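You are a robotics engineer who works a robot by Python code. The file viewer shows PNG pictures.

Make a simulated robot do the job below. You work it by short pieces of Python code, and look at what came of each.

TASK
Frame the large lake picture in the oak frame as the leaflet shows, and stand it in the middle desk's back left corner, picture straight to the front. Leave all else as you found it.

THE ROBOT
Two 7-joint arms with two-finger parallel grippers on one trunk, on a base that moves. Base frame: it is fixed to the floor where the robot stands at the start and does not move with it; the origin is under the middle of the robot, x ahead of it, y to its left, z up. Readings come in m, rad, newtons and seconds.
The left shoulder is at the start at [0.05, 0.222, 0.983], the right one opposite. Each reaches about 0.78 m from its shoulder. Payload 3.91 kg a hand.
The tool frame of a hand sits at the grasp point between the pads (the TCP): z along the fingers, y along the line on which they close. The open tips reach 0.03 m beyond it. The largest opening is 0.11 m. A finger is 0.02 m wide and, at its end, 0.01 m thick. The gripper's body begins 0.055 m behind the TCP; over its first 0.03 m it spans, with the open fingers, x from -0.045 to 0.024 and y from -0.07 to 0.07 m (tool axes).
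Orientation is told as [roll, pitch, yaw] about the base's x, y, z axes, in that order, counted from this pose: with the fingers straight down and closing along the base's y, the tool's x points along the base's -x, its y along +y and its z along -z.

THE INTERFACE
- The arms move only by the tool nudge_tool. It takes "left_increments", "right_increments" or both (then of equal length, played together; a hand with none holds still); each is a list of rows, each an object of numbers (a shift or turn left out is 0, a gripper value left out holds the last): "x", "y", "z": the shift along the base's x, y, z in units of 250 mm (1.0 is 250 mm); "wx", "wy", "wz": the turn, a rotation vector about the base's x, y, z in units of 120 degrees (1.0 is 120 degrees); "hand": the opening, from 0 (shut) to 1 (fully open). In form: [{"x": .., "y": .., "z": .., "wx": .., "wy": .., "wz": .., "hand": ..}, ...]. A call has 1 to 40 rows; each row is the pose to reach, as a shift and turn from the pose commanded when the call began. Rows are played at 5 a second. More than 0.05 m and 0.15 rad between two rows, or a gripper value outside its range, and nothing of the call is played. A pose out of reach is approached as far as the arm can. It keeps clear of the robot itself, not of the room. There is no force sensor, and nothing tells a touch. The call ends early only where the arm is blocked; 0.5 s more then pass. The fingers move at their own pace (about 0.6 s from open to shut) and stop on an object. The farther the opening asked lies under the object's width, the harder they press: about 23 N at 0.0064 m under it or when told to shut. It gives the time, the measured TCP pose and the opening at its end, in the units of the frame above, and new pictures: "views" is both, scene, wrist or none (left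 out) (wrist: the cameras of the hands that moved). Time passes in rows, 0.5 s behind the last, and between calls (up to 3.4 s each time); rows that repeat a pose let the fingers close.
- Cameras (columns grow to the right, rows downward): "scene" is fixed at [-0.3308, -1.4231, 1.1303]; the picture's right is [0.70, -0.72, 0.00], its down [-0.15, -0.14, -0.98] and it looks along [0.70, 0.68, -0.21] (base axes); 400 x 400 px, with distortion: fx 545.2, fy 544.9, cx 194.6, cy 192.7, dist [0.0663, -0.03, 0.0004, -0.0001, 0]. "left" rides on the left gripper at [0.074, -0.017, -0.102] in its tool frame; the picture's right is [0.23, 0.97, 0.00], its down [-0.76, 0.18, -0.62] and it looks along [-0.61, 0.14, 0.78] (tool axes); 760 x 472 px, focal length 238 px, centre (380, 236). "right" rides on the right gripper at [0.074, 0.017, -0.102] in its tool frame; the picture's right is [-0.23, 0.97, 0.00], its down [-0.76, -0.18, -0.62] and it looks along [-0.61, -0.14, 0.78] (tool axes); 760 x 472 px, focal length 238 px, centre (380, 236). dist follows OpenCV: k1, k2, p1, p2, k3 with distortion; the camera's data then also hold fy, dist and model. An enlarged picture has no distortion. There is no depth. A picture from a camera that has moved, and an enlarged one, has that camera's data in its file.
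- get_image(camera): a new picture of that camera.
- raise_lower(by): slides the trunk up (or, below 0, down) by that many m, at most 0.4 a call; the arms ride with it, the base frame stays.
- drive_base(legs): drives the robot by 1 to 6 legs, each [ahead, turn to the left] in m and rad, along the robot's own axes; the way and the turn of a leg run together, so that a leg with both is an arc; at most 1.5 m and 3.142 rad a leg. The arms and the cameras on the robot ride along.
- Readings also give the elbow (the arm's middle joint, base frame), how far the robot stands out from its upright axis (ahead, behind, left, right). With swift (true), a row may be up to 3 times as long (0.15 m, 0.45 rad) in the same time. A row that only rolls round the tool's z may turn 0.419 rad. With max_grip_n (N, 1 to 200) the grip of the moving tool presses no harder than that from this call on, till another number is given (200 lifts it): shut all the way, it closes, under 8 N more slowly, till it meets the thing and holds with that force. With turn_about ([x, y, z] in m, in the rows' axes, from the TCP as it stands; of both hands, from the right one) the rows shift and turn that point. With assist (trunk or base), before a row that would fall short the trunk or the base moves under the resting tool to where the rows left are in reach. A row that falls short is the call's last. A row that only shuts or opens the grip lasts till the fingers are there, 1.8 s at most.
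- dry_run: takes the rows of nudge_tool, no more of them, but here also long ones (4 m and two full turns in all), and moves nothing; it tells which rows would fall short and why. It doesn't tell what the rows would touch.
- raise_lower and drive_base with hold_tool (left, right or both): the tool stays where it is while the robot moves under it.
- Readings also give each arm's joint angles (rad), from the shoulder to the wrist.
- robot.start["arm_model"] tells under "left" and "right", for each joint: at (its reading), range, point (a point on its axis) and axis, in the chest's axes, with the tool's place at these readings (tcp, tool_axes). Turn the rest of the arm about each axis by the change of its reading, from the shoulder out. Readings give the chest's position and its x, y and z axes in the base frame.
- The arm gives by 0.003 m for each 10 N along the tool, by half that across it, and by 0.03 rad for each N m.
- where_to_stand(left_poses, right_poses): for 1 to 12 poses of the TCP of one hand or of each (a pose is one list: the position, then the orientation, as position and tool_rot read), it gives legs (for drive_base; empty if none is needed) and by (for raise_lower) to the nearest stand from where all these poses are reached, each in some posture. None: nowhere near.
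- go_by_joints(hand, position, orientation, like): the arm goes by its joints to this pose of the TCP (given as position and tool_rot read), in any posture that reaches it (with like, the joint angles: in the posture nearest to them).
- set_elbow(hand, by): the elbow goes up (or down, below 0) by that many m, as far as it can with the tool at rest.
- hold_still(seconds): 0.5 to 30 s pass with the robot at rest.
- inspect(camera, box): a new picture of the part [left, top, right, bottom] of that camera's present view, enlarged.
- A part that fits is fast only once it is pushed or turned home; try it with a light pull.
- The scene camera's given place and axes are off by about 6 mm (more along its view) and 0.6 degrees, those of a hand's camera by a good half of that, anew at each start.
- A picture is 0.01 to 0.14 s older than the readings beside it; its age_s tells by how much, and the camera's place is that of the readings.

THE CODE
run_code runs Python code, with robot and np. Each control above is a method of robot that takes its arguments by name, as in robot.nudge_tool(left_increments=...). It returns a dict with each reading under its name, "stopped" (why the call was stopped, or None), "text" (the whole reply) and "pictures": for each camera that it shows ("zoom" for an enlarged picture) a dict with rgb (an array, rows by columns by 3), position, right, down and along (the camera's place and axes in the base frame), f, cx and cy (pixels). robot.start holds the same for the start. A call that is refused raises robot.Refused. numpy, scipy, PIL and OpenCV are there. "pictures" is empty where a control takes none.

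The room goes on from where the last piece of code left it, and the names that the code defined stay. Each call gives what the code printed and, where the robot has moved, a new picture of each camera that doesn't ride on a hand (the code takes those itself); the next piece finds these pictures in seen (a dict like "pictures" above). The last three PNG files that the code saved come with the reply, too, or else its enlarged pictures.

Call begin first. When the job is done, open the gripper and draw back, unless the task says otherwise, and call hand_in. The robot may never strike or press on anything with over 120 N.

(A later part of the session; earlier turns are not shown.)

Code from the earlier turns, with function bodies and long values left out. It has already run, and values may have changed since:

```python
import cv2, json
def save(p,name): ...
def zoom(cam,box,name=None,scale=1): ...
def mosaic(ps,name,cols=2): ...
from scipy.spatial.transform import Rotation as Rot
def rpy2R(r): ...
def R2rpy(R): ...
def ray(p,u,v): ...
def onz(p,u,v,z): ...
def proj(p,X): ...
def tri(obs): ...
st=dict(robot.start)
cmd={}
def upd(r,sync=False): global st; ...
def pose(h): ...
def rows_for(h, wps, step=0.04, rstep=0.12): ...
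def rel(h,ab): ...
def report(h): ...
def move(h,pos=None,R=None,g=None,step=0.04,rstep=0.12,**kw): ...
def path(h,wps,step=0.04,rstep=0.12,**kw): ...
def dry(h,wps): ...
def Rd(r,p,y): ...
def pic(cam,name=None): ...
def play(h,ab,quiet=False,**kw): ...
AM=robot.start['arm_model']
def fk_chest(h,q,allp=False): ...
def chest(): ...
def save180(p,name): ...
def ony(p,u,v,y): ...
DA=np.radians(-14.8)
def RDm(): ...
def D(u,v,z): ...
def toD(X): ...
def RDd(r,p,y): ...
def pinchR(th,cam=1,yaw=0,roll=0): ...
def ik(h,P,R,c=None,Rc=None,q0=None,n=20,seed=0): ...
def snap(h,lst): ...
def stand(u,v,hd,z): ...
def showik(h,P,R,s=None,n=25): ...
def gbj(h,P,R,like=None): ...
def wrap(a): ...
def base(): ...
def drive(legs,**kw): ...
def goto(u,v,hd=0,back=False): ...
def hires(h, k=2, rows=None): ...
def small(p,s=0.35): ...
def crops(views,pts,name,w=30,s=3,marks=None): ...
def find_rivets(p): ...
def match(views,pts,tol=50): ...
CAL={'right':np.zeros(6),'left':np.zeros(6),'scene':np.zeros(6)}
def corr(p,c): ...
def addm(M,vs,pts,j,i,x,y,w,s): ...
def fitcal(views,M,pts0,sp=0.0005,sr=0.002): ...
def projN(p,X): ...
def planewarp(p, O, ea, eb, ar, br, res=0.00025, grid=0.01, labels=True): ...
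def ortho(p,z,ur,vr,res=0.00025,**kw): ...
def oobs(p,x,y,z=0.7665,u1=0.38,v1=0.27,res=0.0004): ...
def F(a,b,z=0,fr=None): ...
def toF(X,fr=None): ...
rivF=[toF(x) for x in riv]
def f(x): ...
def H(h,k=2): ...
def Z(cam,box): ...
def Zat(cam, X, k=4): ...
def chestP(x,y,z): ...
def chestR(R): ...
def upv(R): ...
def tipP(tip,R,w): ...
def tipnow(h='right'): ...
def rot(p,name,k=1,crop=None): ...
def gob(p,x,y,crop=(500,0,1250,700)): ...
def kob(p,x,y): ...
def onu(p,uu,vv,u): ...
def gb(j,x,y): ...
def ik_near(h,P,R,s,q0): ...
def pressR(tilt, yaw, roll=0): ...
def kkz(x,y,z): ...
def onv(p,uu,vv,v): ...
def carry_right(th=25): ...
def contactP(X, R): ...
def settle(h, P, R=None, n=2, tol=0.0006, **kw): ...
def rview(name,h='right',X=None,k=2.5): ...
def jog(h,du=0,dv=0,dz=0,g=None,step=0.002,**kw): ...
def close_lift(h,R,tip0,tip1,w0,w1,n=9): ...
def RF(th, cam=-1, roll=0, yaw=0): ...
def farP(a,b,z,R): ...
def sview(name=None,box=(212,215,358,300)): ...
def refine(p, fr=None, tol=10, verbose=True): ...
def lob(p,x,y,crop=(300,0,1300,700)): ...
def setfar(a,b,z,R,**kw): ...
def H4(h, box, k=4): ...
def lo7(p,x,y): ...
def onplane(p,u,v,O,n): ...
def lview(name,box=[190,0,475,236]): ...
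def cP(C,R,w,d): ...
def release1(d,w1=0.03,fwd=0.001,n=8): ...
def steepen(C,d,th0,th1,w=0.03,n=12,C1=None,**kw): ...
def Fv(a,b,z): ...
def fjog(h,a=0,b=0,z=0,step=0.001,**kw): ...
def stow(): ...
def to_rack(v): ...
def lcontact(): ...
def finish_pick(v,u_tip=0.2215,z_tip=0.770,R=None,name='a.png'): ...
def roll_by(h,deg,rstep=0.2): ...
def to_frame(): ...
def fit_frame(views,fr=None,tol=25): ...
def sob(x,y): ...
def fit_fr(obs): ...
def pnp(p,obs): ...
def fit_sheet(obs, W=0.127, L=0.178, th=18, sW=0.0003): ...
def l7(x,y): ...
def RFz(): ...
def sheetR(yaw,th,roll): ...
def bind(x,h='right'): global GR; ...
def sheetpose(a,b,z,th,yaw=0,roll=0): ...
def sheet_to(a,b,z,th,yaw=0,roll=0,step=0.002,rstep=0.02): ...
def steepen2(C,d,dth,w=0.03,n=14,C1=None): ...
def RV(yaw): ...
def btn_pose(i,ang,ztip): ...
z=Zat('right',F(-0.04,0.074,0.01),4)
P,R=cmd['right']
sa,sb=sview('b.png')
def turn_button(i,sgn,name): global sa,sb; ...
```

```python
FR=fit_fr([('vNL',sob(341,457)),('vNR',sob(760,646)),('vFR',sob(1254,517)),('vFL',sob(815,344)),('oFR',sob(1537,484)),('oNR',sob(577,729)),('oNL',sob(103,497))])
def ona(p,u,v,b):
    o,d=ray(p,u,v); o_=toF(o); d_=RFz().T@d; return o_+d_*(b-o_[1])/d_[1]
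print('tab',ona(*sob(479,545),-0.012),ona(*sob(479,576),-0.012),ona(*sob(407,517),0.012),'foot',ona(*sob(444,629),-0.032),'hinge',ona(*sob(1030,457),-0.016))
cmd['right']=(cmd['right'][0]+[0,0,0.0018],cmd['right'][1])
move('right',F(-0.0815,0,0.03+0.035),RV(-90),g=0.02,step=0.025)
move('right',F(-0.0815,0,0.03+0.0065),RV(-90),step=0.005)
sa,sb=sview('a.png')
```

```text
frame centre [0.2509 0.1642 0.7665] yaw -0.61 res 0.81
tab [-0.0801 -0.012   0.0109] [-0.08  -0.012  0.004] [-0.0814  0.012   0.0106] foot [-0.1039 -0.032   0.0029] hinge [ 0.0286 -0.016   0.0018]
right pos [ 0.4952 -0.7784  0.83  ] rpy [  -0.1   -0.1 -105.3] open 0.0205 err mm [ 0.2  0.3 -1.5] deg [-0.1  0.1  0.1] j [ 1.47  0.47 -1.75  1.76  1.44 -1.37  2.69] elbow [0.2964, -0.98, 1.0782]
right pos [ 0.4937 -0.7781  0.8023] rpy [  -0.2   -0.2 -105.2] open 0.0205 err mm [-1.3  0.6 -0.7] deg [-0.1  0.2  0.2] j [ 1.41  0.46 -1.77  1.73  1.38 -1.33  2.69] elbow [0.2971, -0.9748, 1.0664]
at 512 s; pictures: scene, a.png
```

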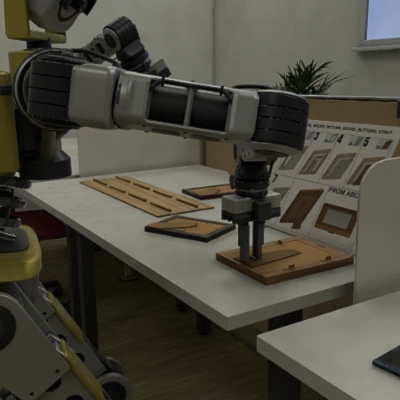

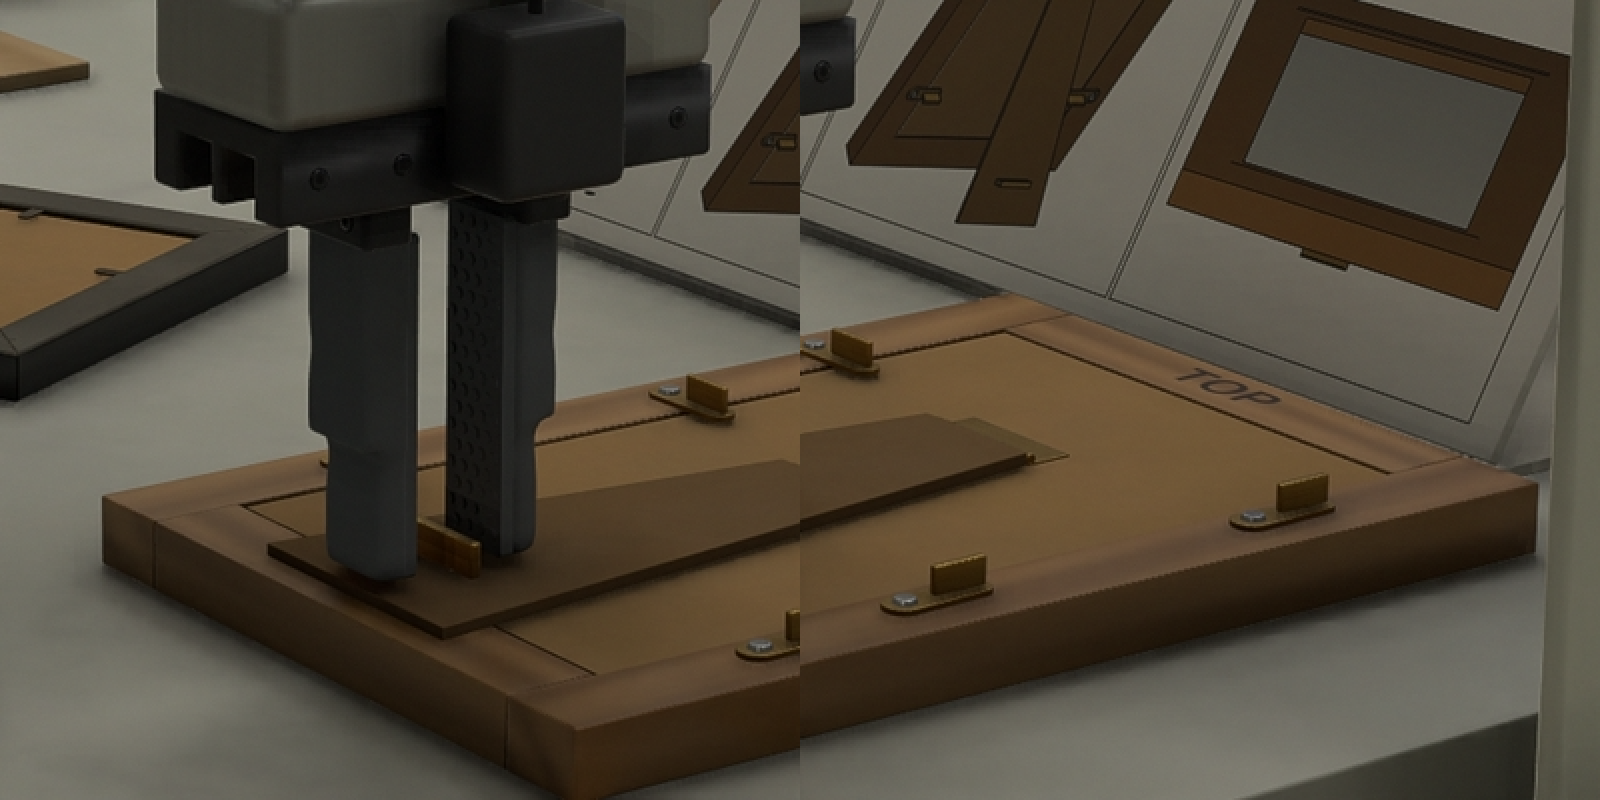

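```python
fjog('right',a=0.0012,z=-0.001,quiet=True)
P,R=cmd['right']; play('right',[(P,R,0.008),(P,R,0.004),(P,R,0.0),(P,R,0.0)])
dvec=RDm()@np.array([-0.10,0.025,0])
dry('right',[(P+dvec,R,None)])
move('right',P+dvec,R,step=0.006)
FR=dict(c=FR['c']+dvec,yaw=FR['yaw'])
P,R=cmd['right']; play('right',[(P,R,0.016)]*2,quiet=True); fjog('right',z=0.035,step=0.01,quiet=True)
def sview(name=None,c=None):
    s=corr(pic('scene'),CAL['scene']); u,v=proj(s,FR['c'] if c is None else c)
    a=Z('scene',[float(u-80),float(v-52),float(u+5),float(v+33)]); b=Z('scene',[float(u-5),float(v-52),float(u+80),float(v+33)])
    if name: mosaic([small(a,2),small(b,2)],name)
    return a,b
sa,sb=sview('a.png')
print([proj(sa,F(*x))*2 for x in rivF],[proj(sb,F(*x))*2+[800,0] for x in rivF])
```

```text
right pos [ 0.496  -0.7795  0.802 ] rpy [  -0.1   -0.2 -105.2] open 0.002 err mm [-0.1 -0.5  0. ] deg [-0.2  0.1  0.2] j [ 1.41  0.46 -1.77  1.72  1.38 -1.33  2.68] elbow [0.2995, -0.9733, 1.0679]
every row is in reach
right pos [ 0.4055 -0.7289  0.8021] rpy [   0.2   -0.1 -105.4] open 0.002 err mm [-0.3  0.4  0.1] deg [-0.1 -0.2 -0. ] j [ 1.32  0.52 -1.75  2.1   1.22 -1.43  3.01] elbow [0.277, -0.9852, 1.0406]
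[array([359.0045, 431.4676]), array([712.148 , 359.7087]), array([737.4471, 628.928 ]), array([1114.8967,  541.1865])] [array([454.4118, 431.8269]), array([807.8992, 359.9981]), array([833.2229, 629.4796]), array([1211.0401,  541.6527])]
at 521 s; pictures: scene, a.png
```

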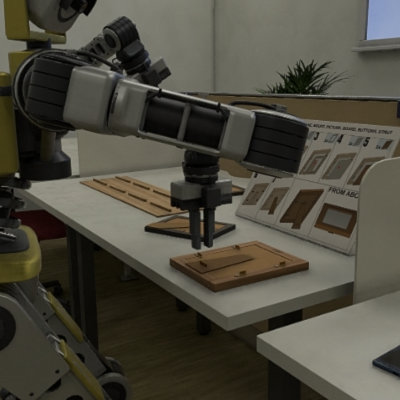

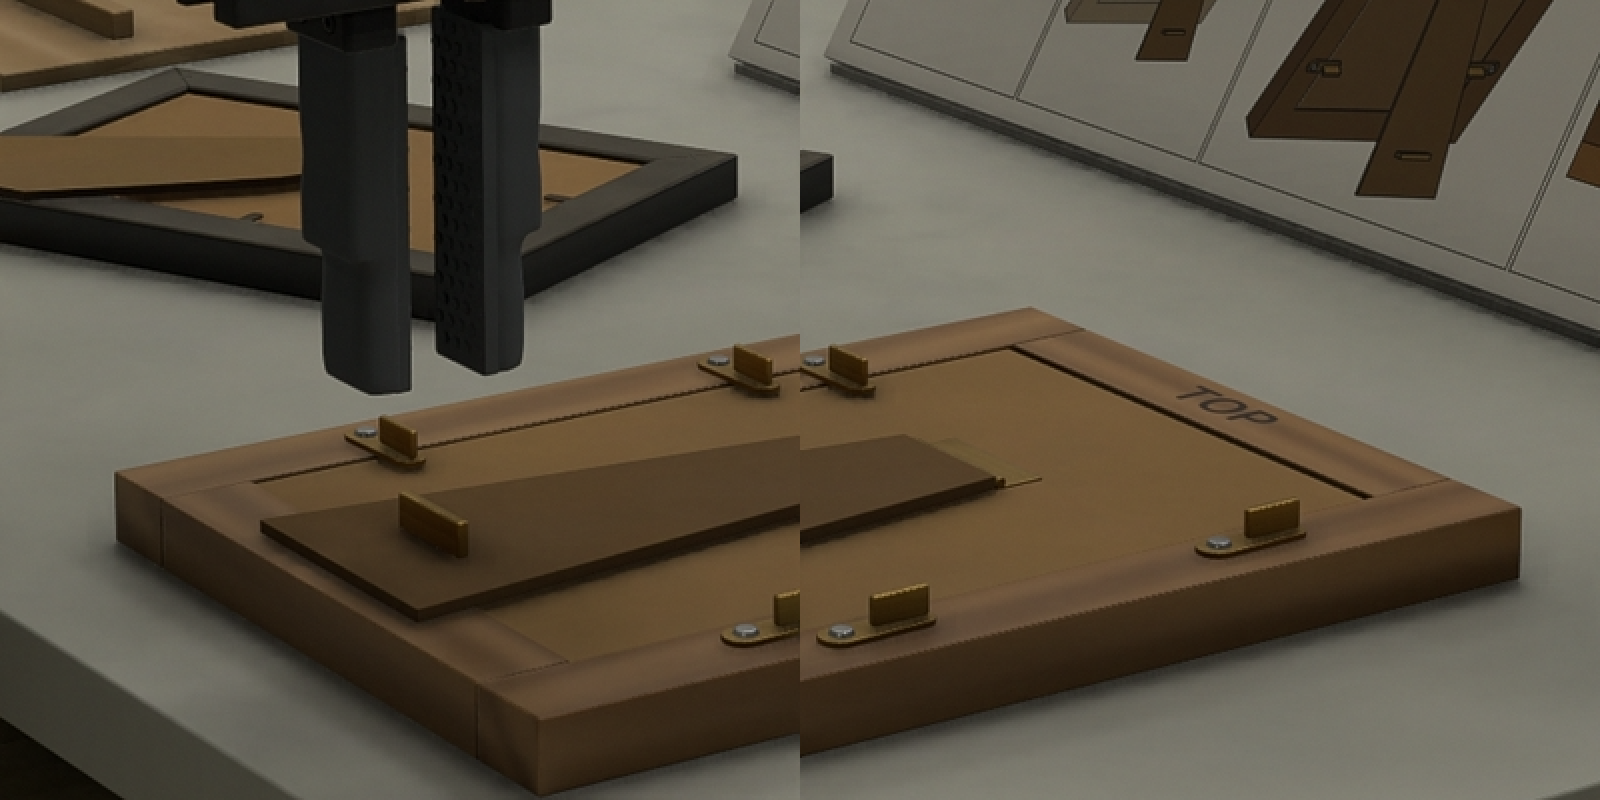

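```python
FR=fit_fr([('vNL',sob(366,433)),('vFL',sob(719,360)),('vNR',sob(746,631)),('vFR',sob(1219,542)),('oFR',sob(1521,508)),('oNR',sob(541,720)),('oNL',sob(115,472)),('oFL',sob(1032,307))])
turn_button(3,1,'a.png')
def auto_fr():
    global FR
    vs=[]
    for p in (sa,sb):
        q=dict(p); q['rgb']=cv2.resize(np.asarray(p['rgb']).astype(np.uint8),None,fx=2,fy=2,interpolation=cv2.INTER_CUBIC)
        for k in('f','cx','cy'): q[k]=p[k]*2
        q.pop('fy',None); vs.append(q)
    return fit_frame(vs,tol=25)
try: FRa=auto_fr()
except Exception as e: print(e)
```

```text
frame centre [0.1523 0.188  0.7665] yaw -0.51 res 0.81
right pos [ 0.5168 -0.839   0.8233] rpy [  0.    0.1 -15.2] open 0.0177 err mm [-0.7 -1.4 -1.2] deg [0.  0.1 0.1] j [ 1.4   0.55 -1.66  1.61  1.41 -1.4   0.9 ] elbow [0.2779, -0.9899, 1.0642]
right pos [ 0.5163 -0.8376  0.7993] rpy [ -0.1  -0.1 -15.6] open 0.0177 err mm [-1.2  0.  -0.7] deg [-0.1 -0.  -0.3] j [ 1.35  0.53 -1.67  1.58  1.38 -1.37  0.9 ] elbow [0.2757, -0.9865, 1.0558]
right pos [ 0.5163 -0.8375  0.7993] rpy [  0.   -0.1 -15.5] open 0.0016 err mm [-1.2  0.1 -0.7] deg [-0.  -0.1 -0.2] j [ 1.35  0.53 -1.67  1.58  1.38 -1.37  0.9 ] elbow [0.2757, -0.9865, 1.0558]
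right pos [ 0.5071 -0.819   0.7994] rpy [-0.1 -0.1 74.9] open 0.0016 err mm [-0.2  0.8  0.4] deg [ 0.1 -0.1  0.2] j [ 1.43  0.52 -1.78  1.65  1.42 -1.31 -0.59] elbow [0.2851, -0.9871, 1.0663]
frame fit n [0, 1] centre [0.1515 0.1898 0.7665] yaw -0.51 res 0.0
at 534 s; pictures: scene, a.png
```

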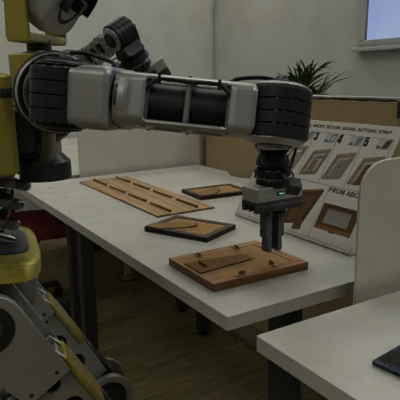

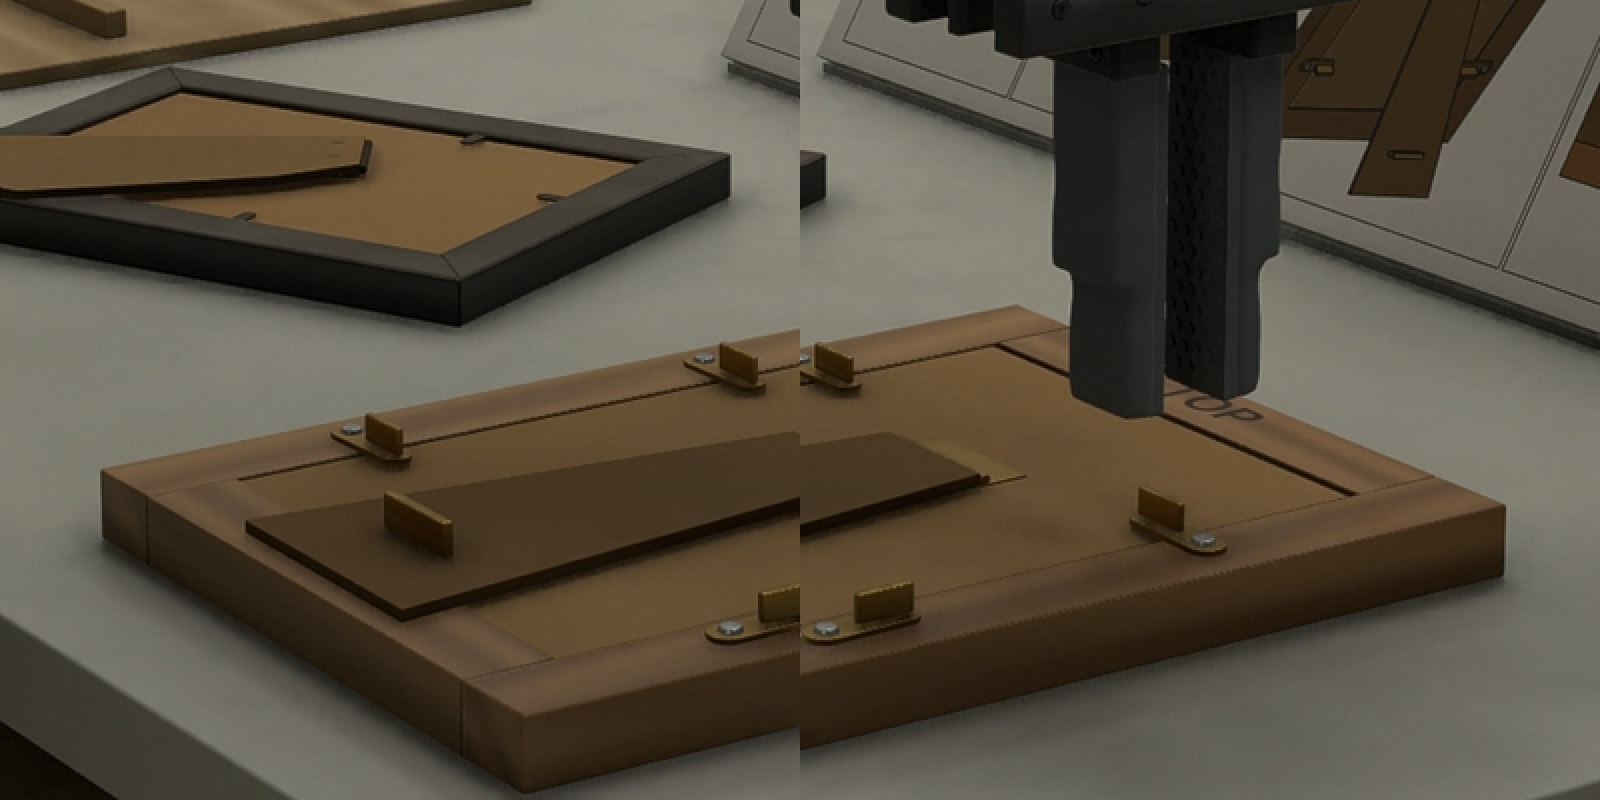

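```python
FR=fit_fr([('vNL',sob(351,430)),('vFL',sob(704,358)),('vNR',sob(731,628)),('vFR',sob(1204,540)),('oFR',sob(1505,506)),('oNR',sob(526,717)),('oNL',sob(101,470)),('oFL',sob(1017,305))])
turn_button(2,1,'a.png')
move('right',F(0.0,0.06,0.17),RV(90)@Rot.from_euler('y',0,degrees=True).as_matrix(),g=0.1)
g=H('right')
def orthoF(p,z,ar,br,res=0.0003): return planewarp(p,F(0,0,z),RFz()[:,0],RFz()[:,1],ar,br,res)
save(orthoF(g,0.001,(-0.125,0.125),(-0.10,0.10),0.00025),'b.png')
```

```text
frame centre [0.1514 0.1898 0.7665] yaw -0.45 res 0.77
right pos [ 0.4259 -0.8098  0.8243] rpy [ -0.4  -0.1 -15.3] open 0.0182 err mm [ 0.4  0.9 -0.2] deg [-0.4 -0.  -0. ] j [ 1.4   0.72 -1.71  2.04  1.34 -1.41  1.16] elbow [0.2367, -1.0208, 1.0664]
right pos [ 0.4242 -0.8101  0.7993] rpy [ -0.3  -0.1 -15. ] open 0.0182 err mm [-1.3  0.6 -0.7] deg [-0.3  0.   0.2] j [ 1.35  0.71 -1.73  2.01  1.28 -1.37  1.15] elbow [0.2332, -1.0184, 1.0538]
right pos [ 0.4245 -0.8106  0.7993] rpy [ -0.3  -0.1 -15. ] open 0.0013 err mm [-1.   0.1 -0.7] deg [-0.3  0.   0.2] j [ 1.35  0.71 -1.73  2.01  1.28 -1.37  1.15] elbow [0.2296, -1.0168, 1.0503]
right pos [ 0.4142 -0.7919  0.799 ] rpy [-0.2  0.1 74.7] open 0.0013 err mm [-1.2  1.   0. ] deg [-0.1 -0.2 -0. ] j [ 1.47  0.67 -1.88  2.06  1.31 -1.29 -0.31] elbow [0.2483, -1.0108, 1.0751]
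right pos [ 0.4995 -0.6923  0.9374] rpy [ 0.1  0.2 74.9] open 0.0999 err mm [-0.2  0.   0.9] deg [-0.1  0.2  0.1] j [ 1.67  0.26 -1.62  1.76  1.66 -1.53 -0.26] elbow [0.3404, -0.9321, 1.1369]
at 549 s; pictures: scene, a.png, b.png
```

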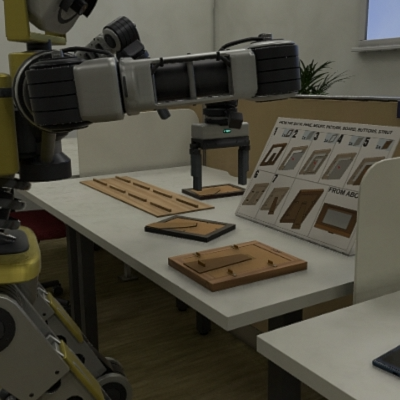

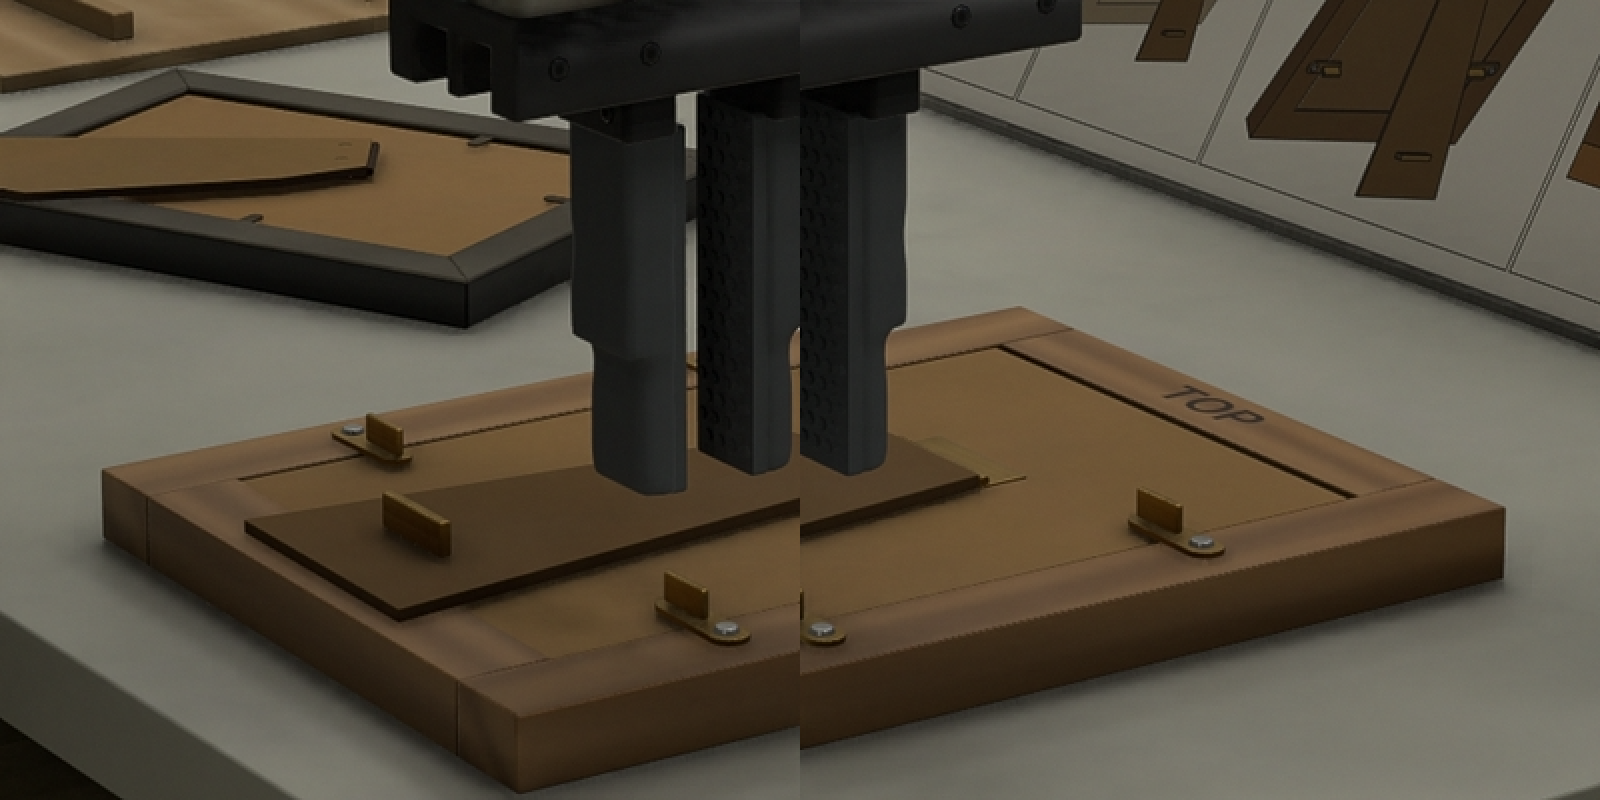

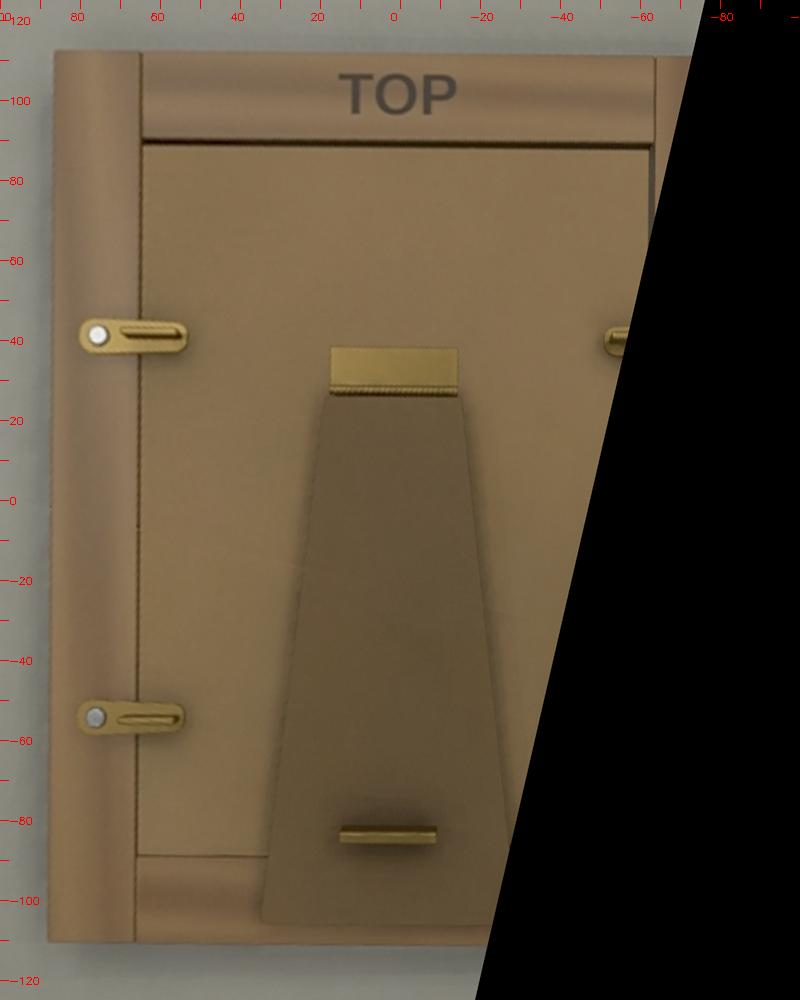

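```python
def standT(uB,vB,gam=0,lam=25,dz=0):
    l=np.radians(lam); t=np.array([np.sin(l),0,np.cos(l)]); b=np.array([0,-1.,0]); Rf=RDm()@Rot.from_euler('z',gam,degrees=True).as_matrix()@np.c_[t,b,np.cross(t,b)]
    return D(uB,vB,0.751+dz)+0.1117*Rf[:,0],Rf
GS=(np.array([0,0.0902,-0.00775]),np.c_[[1,0,0],[0,0,1],[0,-1,0]].astype(float))
def GT(cam=-1): 
    x=np.array([0,cam,0.]); z=np.array([0,0,1.]); return (np.array([0.0977,0,-0.04]),np.c_[x,np.cross(z,x),z])
def app(T,G): return T[0]+T[1]@G[0],T[1]@G[1]
def best(h,P,R,s,q0s):
    out=[x for x in (ik_near(h,P,R,s,q) for q in q0s) if x]
    return out
def fmt(h,s,x):
    w=s[0]+s[1]@fk_chest(h,x[0],True)[2][5]; return '%s el%s wr%s m%.2f'%(x[0].round(2),toD(x[1]).round(2),toD(w).round(2),x[2])
for (u,v,hd,z) in [(-0.12,1.02,0,1.08),(-0.13,1.05,0,1.05)]:
    s=stand(u,v,hd,z); print('stand',u,v,hd,z)
    for (uB,vB,gam) in [(0.46,1.15,-25),(0.48,1.13,-35),(0.43,1.18,-10)]:
        T=standT(uB,vB,gam)
        r_=best('right',*app(T,GS),s,[[1.2,0.2,-1.5,0.9,0.0,1.2,-1.5],[1.2,0.2,-1.5,0.9,0.0,-1.2,-1.5],[1.2,.2,-1.5,.9,0,-1.2,1.5]])
        l_=best('left',*app(T,GT(-1)),s,[[1.4,0.4,-1.5,1.3,0.2,-0.8,0.0]])
        print(' ',uB,vB,gam); [print('    R',fmt('right',s,x)) for x in r_]; [print('    L',fmt('left',s,x)) for x in l_]
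    for uB in(0.60,0.63):
        l_=best('left',*app(standT(uB,1.235),GT(-1)),s,[[1.4,0.2,-1.5,0.6,0.5,-0.6,0.0]]); [print('  final',uB,fmt('left',s,x)) for x in l_]
```

```text
stand -0.12 1.02 0 1.08
  0.46 1.15 -25
    R [ 0.98  0.41 -1.34  1.19  0.01  0.42 -1.69] el[0.17 0.7  0.93] wr[0.38 0.88 0.86] m0.81
    R [ 0.98  0.41 -1.33  1.19  0.01  0.42 -1.68] el[0.17 0.7  0.93] wr[0.38 0.88 0.86] m0.81
    R [ 1.49  0.28 -2.31  1.19 -1.75 -0.78  0.75] el[0.22 0.73 1.04] wr[0.38 0.88 0.86] m0.26
    L [ 1.58  0.71 -1.73  1.66  0.6  -0.57 -0.45] el[0.17 1.42 1.08] wr[0.35 1.2  1.04] m0.84
  0.48 1.13 -35
    R [ 0.84  0.44 -1.16  1.34 -0.06  0.2  -1.73] el[0.14 0.69 0.9 ] wr[0.35 0.88 0.86] m0.85
    R [ 1.13  0.49 -1.64  1.33 -2.01 -0.36  0.54] el[0.18 0.68 0.96] wr[0.35 0.88 0.86] m0.85
    R [ 1.34  0.44 -2.    1.33 -1.65 -0.56  0.42] el[0.2  0.69 1.01] wr[0.35 0.88 0.86] m0.56
    L [ 1.6   0.63 -1.76  1.5   0.92 -0.36 -0.8 ] el[0.18 1.4  1.08] wr[0.38 1.2  1.04] m0.81
  0.43 1.18 -10
    R [ 1.11  0.24 -1.49  0.86 -0.    0.79 -1.58] el[0.19 0.75 0.95] wr[0.42 0.9  0.86] m0.64
    R [ 1.11  0.24 -1.49  0.86 -0.    0.79 -1.58] el[0.19 0.75 0.95] wr[0.42 0.9  0.86] m0.64
    R [ 1.45  0.11 -2.4   0.86 -2.04 -0.99  1.15] el[0.22 0.78 1.03] wr[0.42 0.9  0.86] m0.17
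    L [ 1.5   0.79 -1.62  1.84  0.42 -0.91 -0.25] el[0.15 1.44 1.06] wr[0.31 1.2  1.04] m0.67
  final 0.6 [ 1.53  0.4  -1.66  0.83  0.76 -0.54 -0.6 ] el[0.21 1.34 1.07] wr[0.48 1.23 1.04] m0.80
  final 0.63 [ 1.47  0.19 -1.44  0.41  0.95 -0.45 -1.04] el[0.22 1.28 1.05] wr[0.51 1.23 1.04] m0.37
stand -0.13 1.05 0 1.05
  0.46 1.15 -25
    R [ 1.06  0.5  -1.37  1.24  0.03  0.44 -1.61] el[0.16 0.7  0.92] wr[0.38 0.88 0.86] m0.90
    R [ 1.05  0.49 -1.36  1.24  0.01  0.44 -1.6 ] el[0.16 0.7  0.92] wr[0.38 0.88 0.86] m0.90
    R [ 1.57  0.36 -2.31  1.24 -1.82 -0.77  0.84] el[0.2  0.74 1.04] wr[0.38 0.88 0.86] m0.26
    L [ 1.64  0.61 -1.7   1.6   0.69 -0.62 -0.49] el[0.17 1.43 1.06] wr[0.35 1.2  1.04] m0.86
  0.48 1.13 -35
    R [ 0.93  0.54 -1.22  1.38 -0.02  0.22 -1.66] el[0.14 0.69 0.9 ] wr[0.35 0.88 0.86] m0.94
    R [ 0.93  0.54 -1.21  1.38 -0.02  0.22 -1.65] el[0.14 0.69 0.9 ] wr[0.35 0.88 0.86] m0.94
    R [ 1.48  0.49 -2.11  1.38 -1.65 -0.59  0.52] el[0.19 0.7  1.02] wr[0.35 0.88 0.86] m0.45
    L [ 1.69  0.53 -1.79  1.43  1.   -0.39 -0.8 ] el[0.19 1.41 1.08] wr[0.38 1.2  1.04] m0.78
  0.43 1.18 -10
    R [ 1.17  0.33 -1.5   0.93 -0.    0.81 -1.52] el[0.19 0.75 0.94] wr[0.42 0.9  0.86] m0.73
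    R [ 1.17  0.33 -1.5   0.93 -0.    0.81 -1.52] el[0.19 0.75 0.94] wr[0.42 0.9  0.86] m0.73
    R [ 1.55  0.17 -2.45  0.93 -2.02 -1.03  1.18] el[0.22 0.79 1.03] wr[0.42 0.9  0.86] m0.12
    L [ 1.55  0.69 -1.59  1.79  0.5  -0.97 -0.29] el[0.16 1.45 1.05] wr[0.31 1.2  1.04] m0.73
  final 0.6 [ 1.55  0.29 -1.58  0.73  0.81 -0.59 -0.71] el[0.21 1.34 1.04] wr[0.48 1.23 1.04] m0.69
at 549 s; pictures: none, as the robot has not moved
```

```python
pr=H('right'); save(pr,'a.png')
sa,sb=sview('b.png')
save(pic('scene'),'c.png')
print(st['text'])
```

```text
t: 549.0
left_position: [0.5589, -0.4492, 1.0605]
left_tool_rot: [0.525, 0.001, -1.828]
left_opening: 0.0001
left_joint angles: [1.826, 1.246, -1.25, 2.513, 1.55, -1.772, -0.157]
left_elbow: [0.5156, -0.1507, 1.1442]
right_position: [0.4995, -0.6923, 0.9374]
right_tool_rot: [0.002, 0.003, 1.307]
right_opening: 0.0999
right_joint angles: [1.669, 0.26, -1.623, 1.765, 1.658, -1.531, -0.258]
right_elbow: [0.3404, -0.9321, 1.1369]
right joints allow a turn about the tool's z of: [3.316, -2.618]
trunk travel left (down, up): [-0.351, 0.131]
robot x, y, heading: [0.1533, -0.5305, -0.448]
stands out: [0.447, 0.293, 0.558, 0.329]
chest position: [0.1539, -0.5325, 1.1102]
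chest axes: [[0.9001, -0.4358, 0.0], [0.4358, 0.9001, 0.0002], [-0.0001, -0.0002, 1.0]]
at 549 s; pictures: a.png, b.png, c.png
```

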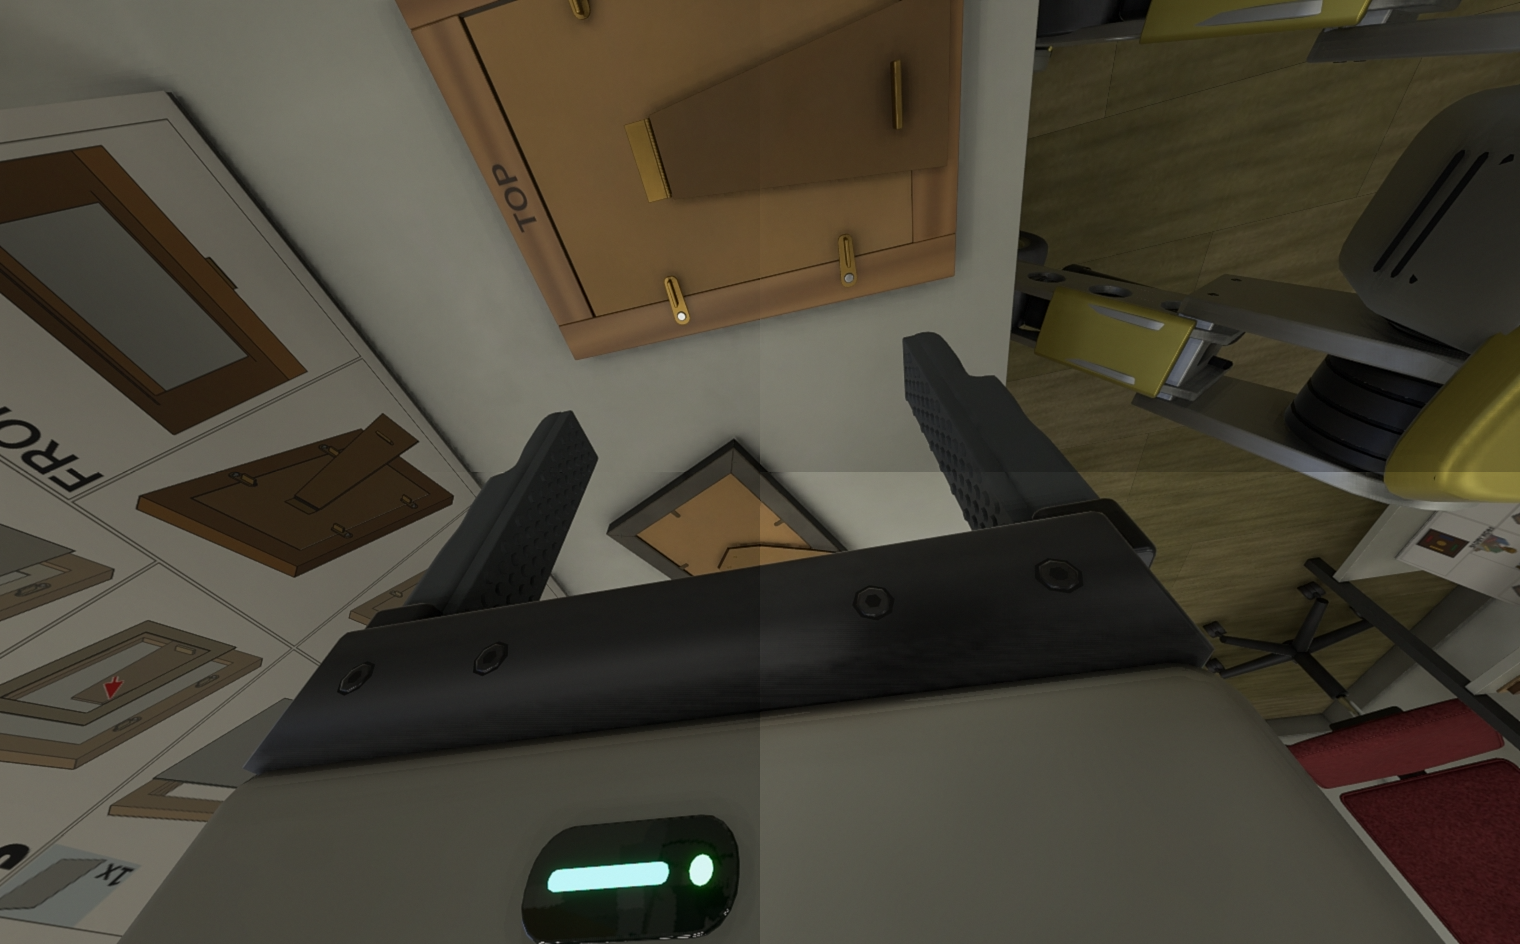

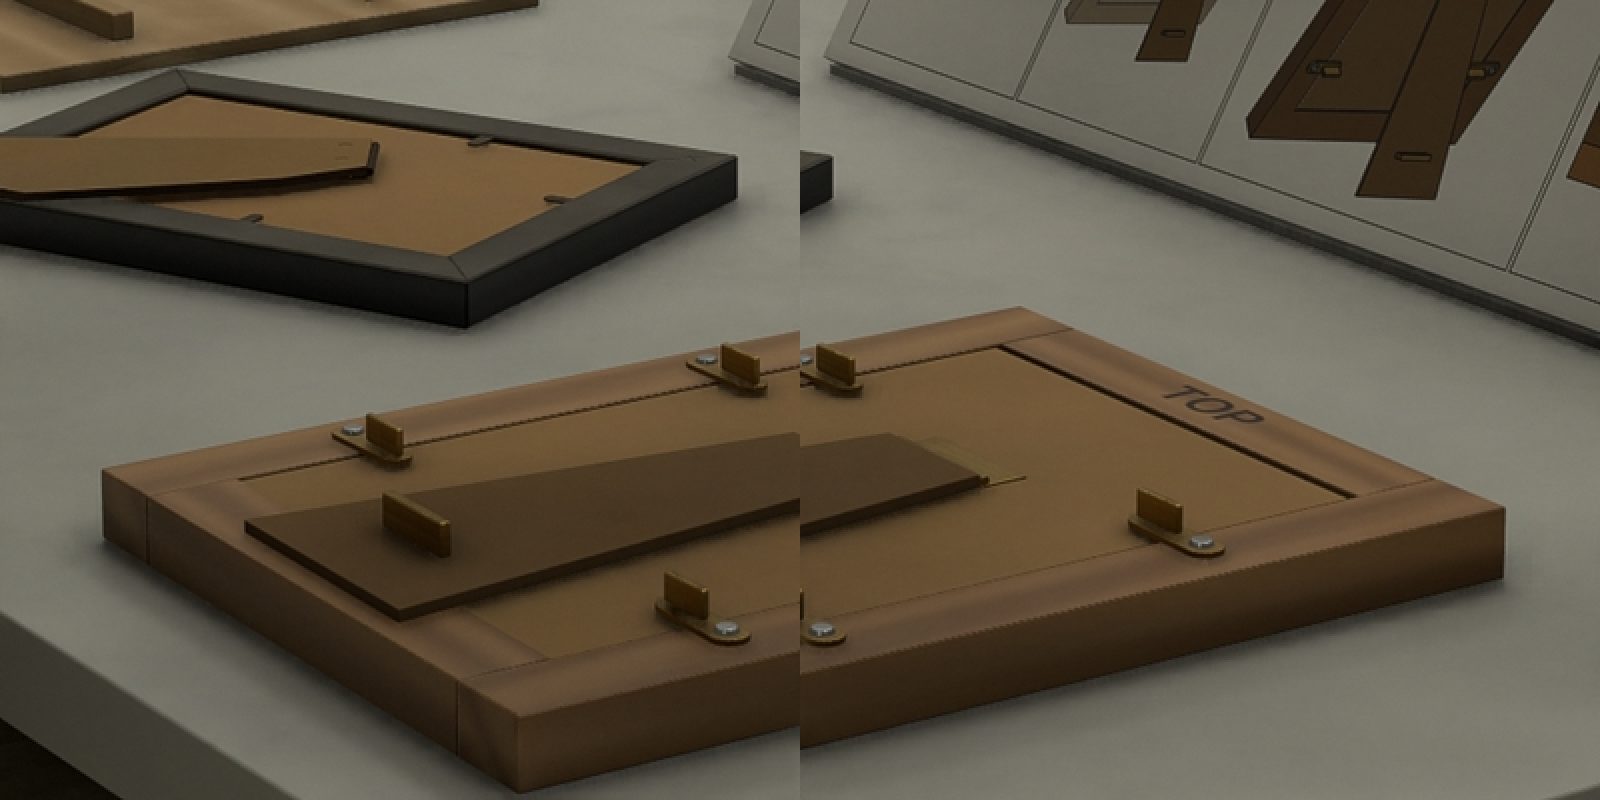

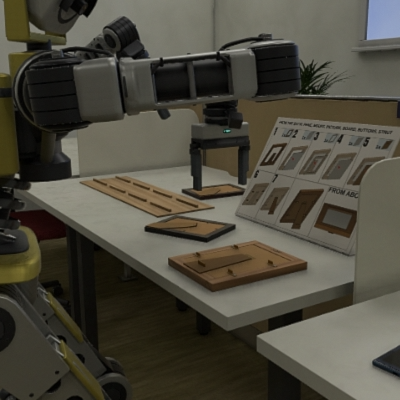

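```python
obs=[('vNL',sob(352,429)),('vFL',sob(706,358)),('vNR',sob(727,628)),('vFR',sob(1202,541)),('oNL',sob(103,470)),('oNR',sob(518,715)),('oFR',sob(1504,508)),('oFL',sob(1023,307)),
 ('vFL',(pr,681,316)),('vNL',(pr,849,277)),('oFL',(pr,576,359)),('oNL',(pr,954,275))]
FR=fit_fr(obs)
# tab top ends
t1=tri([(pr,897,61),sob(446,522)]); t2=tri([(pr,898,128),sob(386,494)])
print(t1,t2)
```

```text
frame centre [0.1508 0.1912 0.7665] yaw -1.02 res 1.64
(array([ 0.402 , -0.737 ,  0.7775]), [0.0004627048581793122, 0.00046270485817946974]) (array([ 0.4082, -0.7147,  0.7766]), [0.000947619972889117, 0.0009476199728890844])
at 549 s; pictures: none, as the robot has not moved
```

```python
print(toF(t1[0]),toF(t2[0]))
TAB=(toF(t1[0])+toF(t2[0]))/2; print(TAB)
def mkfr(u,v,yaw): return dict(c=D(u,v,0.7665),yaw=DA+np.radians(yaw))
def tabpose(fr,th=0,yaw=90,ztip=0.0055):
    # hand pinching the tab with the strut opened by th
    Rf=Rot.from_euler('z',fr['yaw']).as_matrix()
    Hn=np.array([0.028,0,0.002]); Ro=Rot.from_euler('y',th,degrees=True).as_matrix()
    p=np.array([TAB[0],TAB[1],ztip+0.03]); R=RDm().T@RDm()@(RDm().T@Rd(0,0,0)) 
    R0=RFz().T@RV(yaw)
    return fr['c']+Rf@(Hn+Ro@(p-Hn)), Rf@Ro@R0
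q=np.array(st['right_joint angles']); s=chest()
c0=toD(FR['c']); y0=np.degrees(FR['yaw']-DA)
print(AM['right']['range'])
for fr,th in [(FR,0)]+[(mkfr(c0[0],c0[1],y),0) for y in (30,60,89.5)]+[(mkfr(0.048,0.19,89.5),t) for t in (0,15,30,45,55)]:
    P,R=tabpose(fr,th); sol=ik_near('right',P,R,s,q)
    if sol: q=sol[0]
    print(toD(P).round(3),th, fmt(sol) if sol else None)
```

```text
[-0.0817 -0.0111  0.011 ] [-0.0818  0.0121  0.0101]
[-0.0818  0.0005  0.0106]
[[-1.15192, 2.96706], [-0.40143, 2.56563], [-2.56563, 2.56563], [0.03491, 2.51327], [-2.86234, 2.86234], [-2.00713, 2.00713], [-3.00197, 3.00197]]
Traceback (most recent call last):
  File "code114", line 17, in <module>
    print(toD(P).round(3),th, fmt(sol) if sol else None)
                              ~~~^^^^^
TypeError: fmt() missing 2 required positional arguments: 's' and 'x'
at 549 s; pictures: none, as the robot has not moved
```

```python
q=np.array(st['right_joint angles'])
for fr,th in [(FR,0)]+[(mkfr(c0[0],c0[1],y),0) for y in (30,60,89.5)]+[(mkfr(0.048,0.19,89.5),t) for t in (0,15,30,45,55)]:
    P,R=tabpose(fr,th); sol=ik_near('right',P,R,s,q)
    if sol: q=sol[0]
    print(toD(P).round(3),th, fmt('right',s,sol) if sol else None)
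```

```text
[0.069 0.193 0.802] 0 [ 1.4   0.49 -1.83  2.1   1.26 -1.36 -0.08] el[ 0.02 -0.08  1.06] wr[0.07 0.19 0.99] m0.41
[0.08  0.151 0.802] 0 [ 1.47  0.62 -1.89  2.1   1.29 -1.29 -0.74] el[ 0.   -0.11  1.08] wr[0.08 0.15 0.99] m0.41
[0.109 0.121 0.802] 0 [ 1.57  0.65 -1.99  2.01  1.38 -1.19 -1.41] el[-0.   -0.12  1.1 ] wr[0.11 0.12 0.99] m0.51
[0.15  0.109 0.802] 0 [ 1.65  0.58 -2.08  1.85  1.51 -1.11 -2.06] el[ 0.01 -0.11  1.12] wr[0.15 0.11 0.99] m0.49
[0.047 0.108 0.802] 0 [ 1.66  0.74 -2.14  2.25  1.28 -1.13 -1.77] el[-0.03 -0.14  1.12] wr[0.05 0.11 0.99] m0.27
[0.047 0.121 0.829] 15 [ 1.73  0.49 -2.12  2.23  1.38 -1.38 -1.58] el[ 0.02 -0.09  1.14] wr[0.05 0.17 1.01] m0.28
[0.047 0.14  0.852] 30 [ 1.76  0.23 -2.09  2.14  1.54 -1.6  -1.46] el[ 0.06 -0.02  1.16] wr[0.05 0.23 1.02] m0.37
[0.047 0.164 0.87 ] 45 [ 1.76 -0.02 -2.09  1.98  1.69 -1.79 -1.39] el[0.08 0.05 1.15] wr[0.05 0.3  1.  ] m0.21
[0.047 0.182 0.878] 55 [ 1.73 -0.17 -2.11  1.85  1.77 -1.92 -1.38] el[0.08 0.1  1.15] wr[0.05 0.34 0.99] m0.08
at 549 s; pictures: none, as the robot has not moved
```

```python
P,R=tabpose(FR,0,ztip=0.05)
move('right',P+[0,0,0.03],R,g=0.018)
P,R=tabpose(FR,0,ztip=0.018)
move('right',P,R,step=0.015)
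print(toF(pose('right')[0]))
a=Zat('right',F(*TAB),4); sa,sb=sview()
save(a,'a.png'); save(small(sa,2),'b.png')
```

```text
right pos [ 0.4052 -0.7268  0.8763] rpy [-0.3  0.1 73.9] open 0.0174 err mm [ 0.1 -0.9 -0.2] deg [-0.1 -0.3 -0.3] j [ 1.58  0.51 -1.75  2.18  1.47 -1.42 -0.07] elbow [0.2869, -0.9873, 1.1121]
right pos [ 0.4047 -0.7253  0.8152] rpy [-0.2  0.1 73.9] open 0.0174 err mm [-0.4  0.6  0.7] deg [-0.1 -0.2 -0.3] j [ 1.46  0.48 -1.86  2.12  1.3  -1.33 -0.06] elbow [0.2914, -0.9815, 1.0784]
[-0.0823  0.001   0.0487]
at 552 s; pictures: scene, a.png, b.png
```

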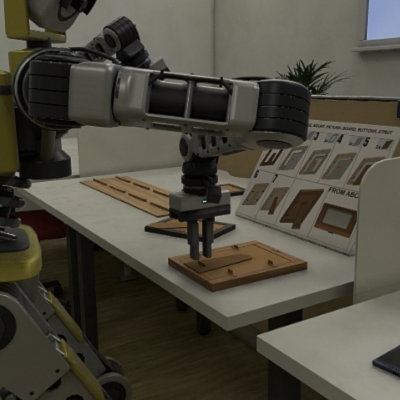

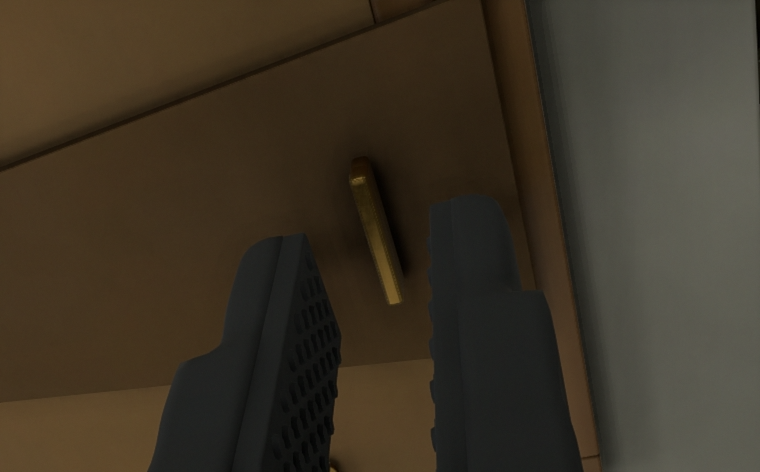

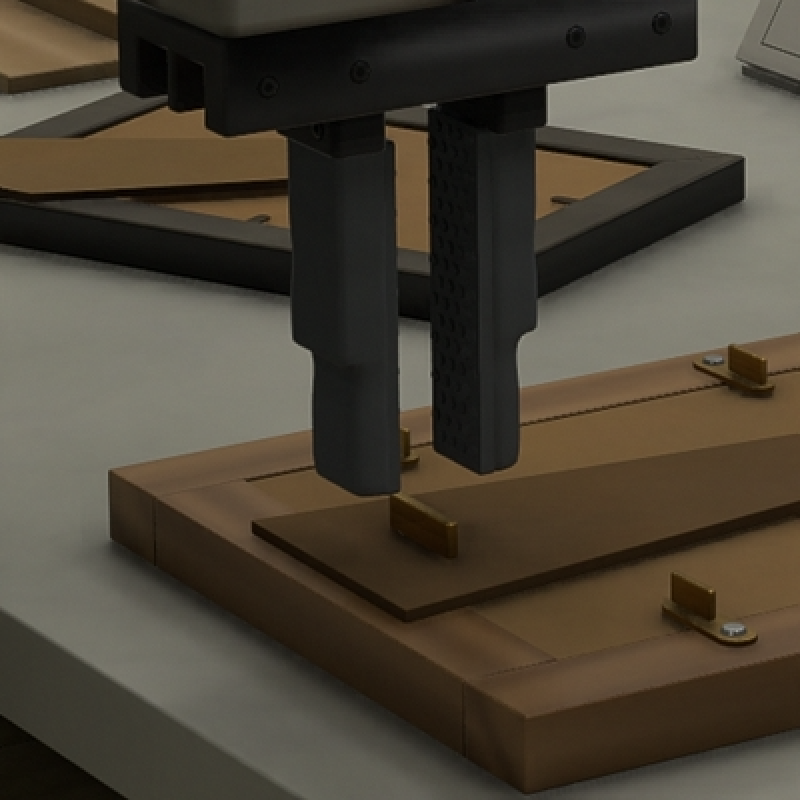

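```python
P,R=tabpose(FR,0,ztip=0.0052)
move('right',P,R,step=0.004)
print(toF(pose('right')[0]))
move('right',g=0.0)
print(st['right_opening'])
c0=toD(FR['c']); y0=np.degrees(FR['yaw']-DA)
def dragto(frs,ztip=0.0052,n=10):
    rows=[]
    for (a,b) in zip(frs[:-1],frs[1:]):
        for i in range(1,n+1):
            x=np.array(a)+(np.array(b)-np.array(a))*i/n
            P,R=tabpose(mkfr(*x),0,ztip=ztip); rows.append((P,R,None))
    return play('right',rows)
dragto([(c0[0],c0[1],y0),(0.11,0.19,y0),(0.11,0.19,30)])
print(st['right_opening'])
a=Zat('right',pose('right')[0]-[0,0,0.03],4); save(a,'a.png')
sa,sb=sview('b.png',D(0.11,0.19,0.7665))
```

```text
right pos [ 0.4045 -0.7259  0.8017] rpy [-0.2  0.1 73.9] open 0.0174 err mm [-0.6 -0.   0. ] deg [-0.1 -0.2 -0.3] j [ 1.44  0.48 -1.88  2.1   1.26 -1.31 -0.07] elbow [0.2918, -0.9787, 1.0687]
[-0.0823  0.0003  0.0352]
right pos [ 0.4047 -0.7259  0.8017] rpy [-0.2  0.1 73.9] open 0.0023 err mm [-0.4 -0.   0. ] deg [-0.1 -0.2 -0.3] j [ 1.44  0.48 -1.88  2.1   1.26 -1.31 -0.07] elbow [0.2918, -0.9787, 1.0687]
0.0023
right pos [ 0.3639 -0.7606  0.8019] rpy [ -0.1  -0.2 104.8] open 0.0023 err mm [-0.9 -0.3  0.2] deg [ 0.2 -0.  -0.4] j [ 1.54  0.64 -2.01  2.26  1.25 -1.23 -0.61] elbow [0.2566, -1.011, 1.0936]
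0.0023
at 559 s; pictures: scene, a.png, b.png
```

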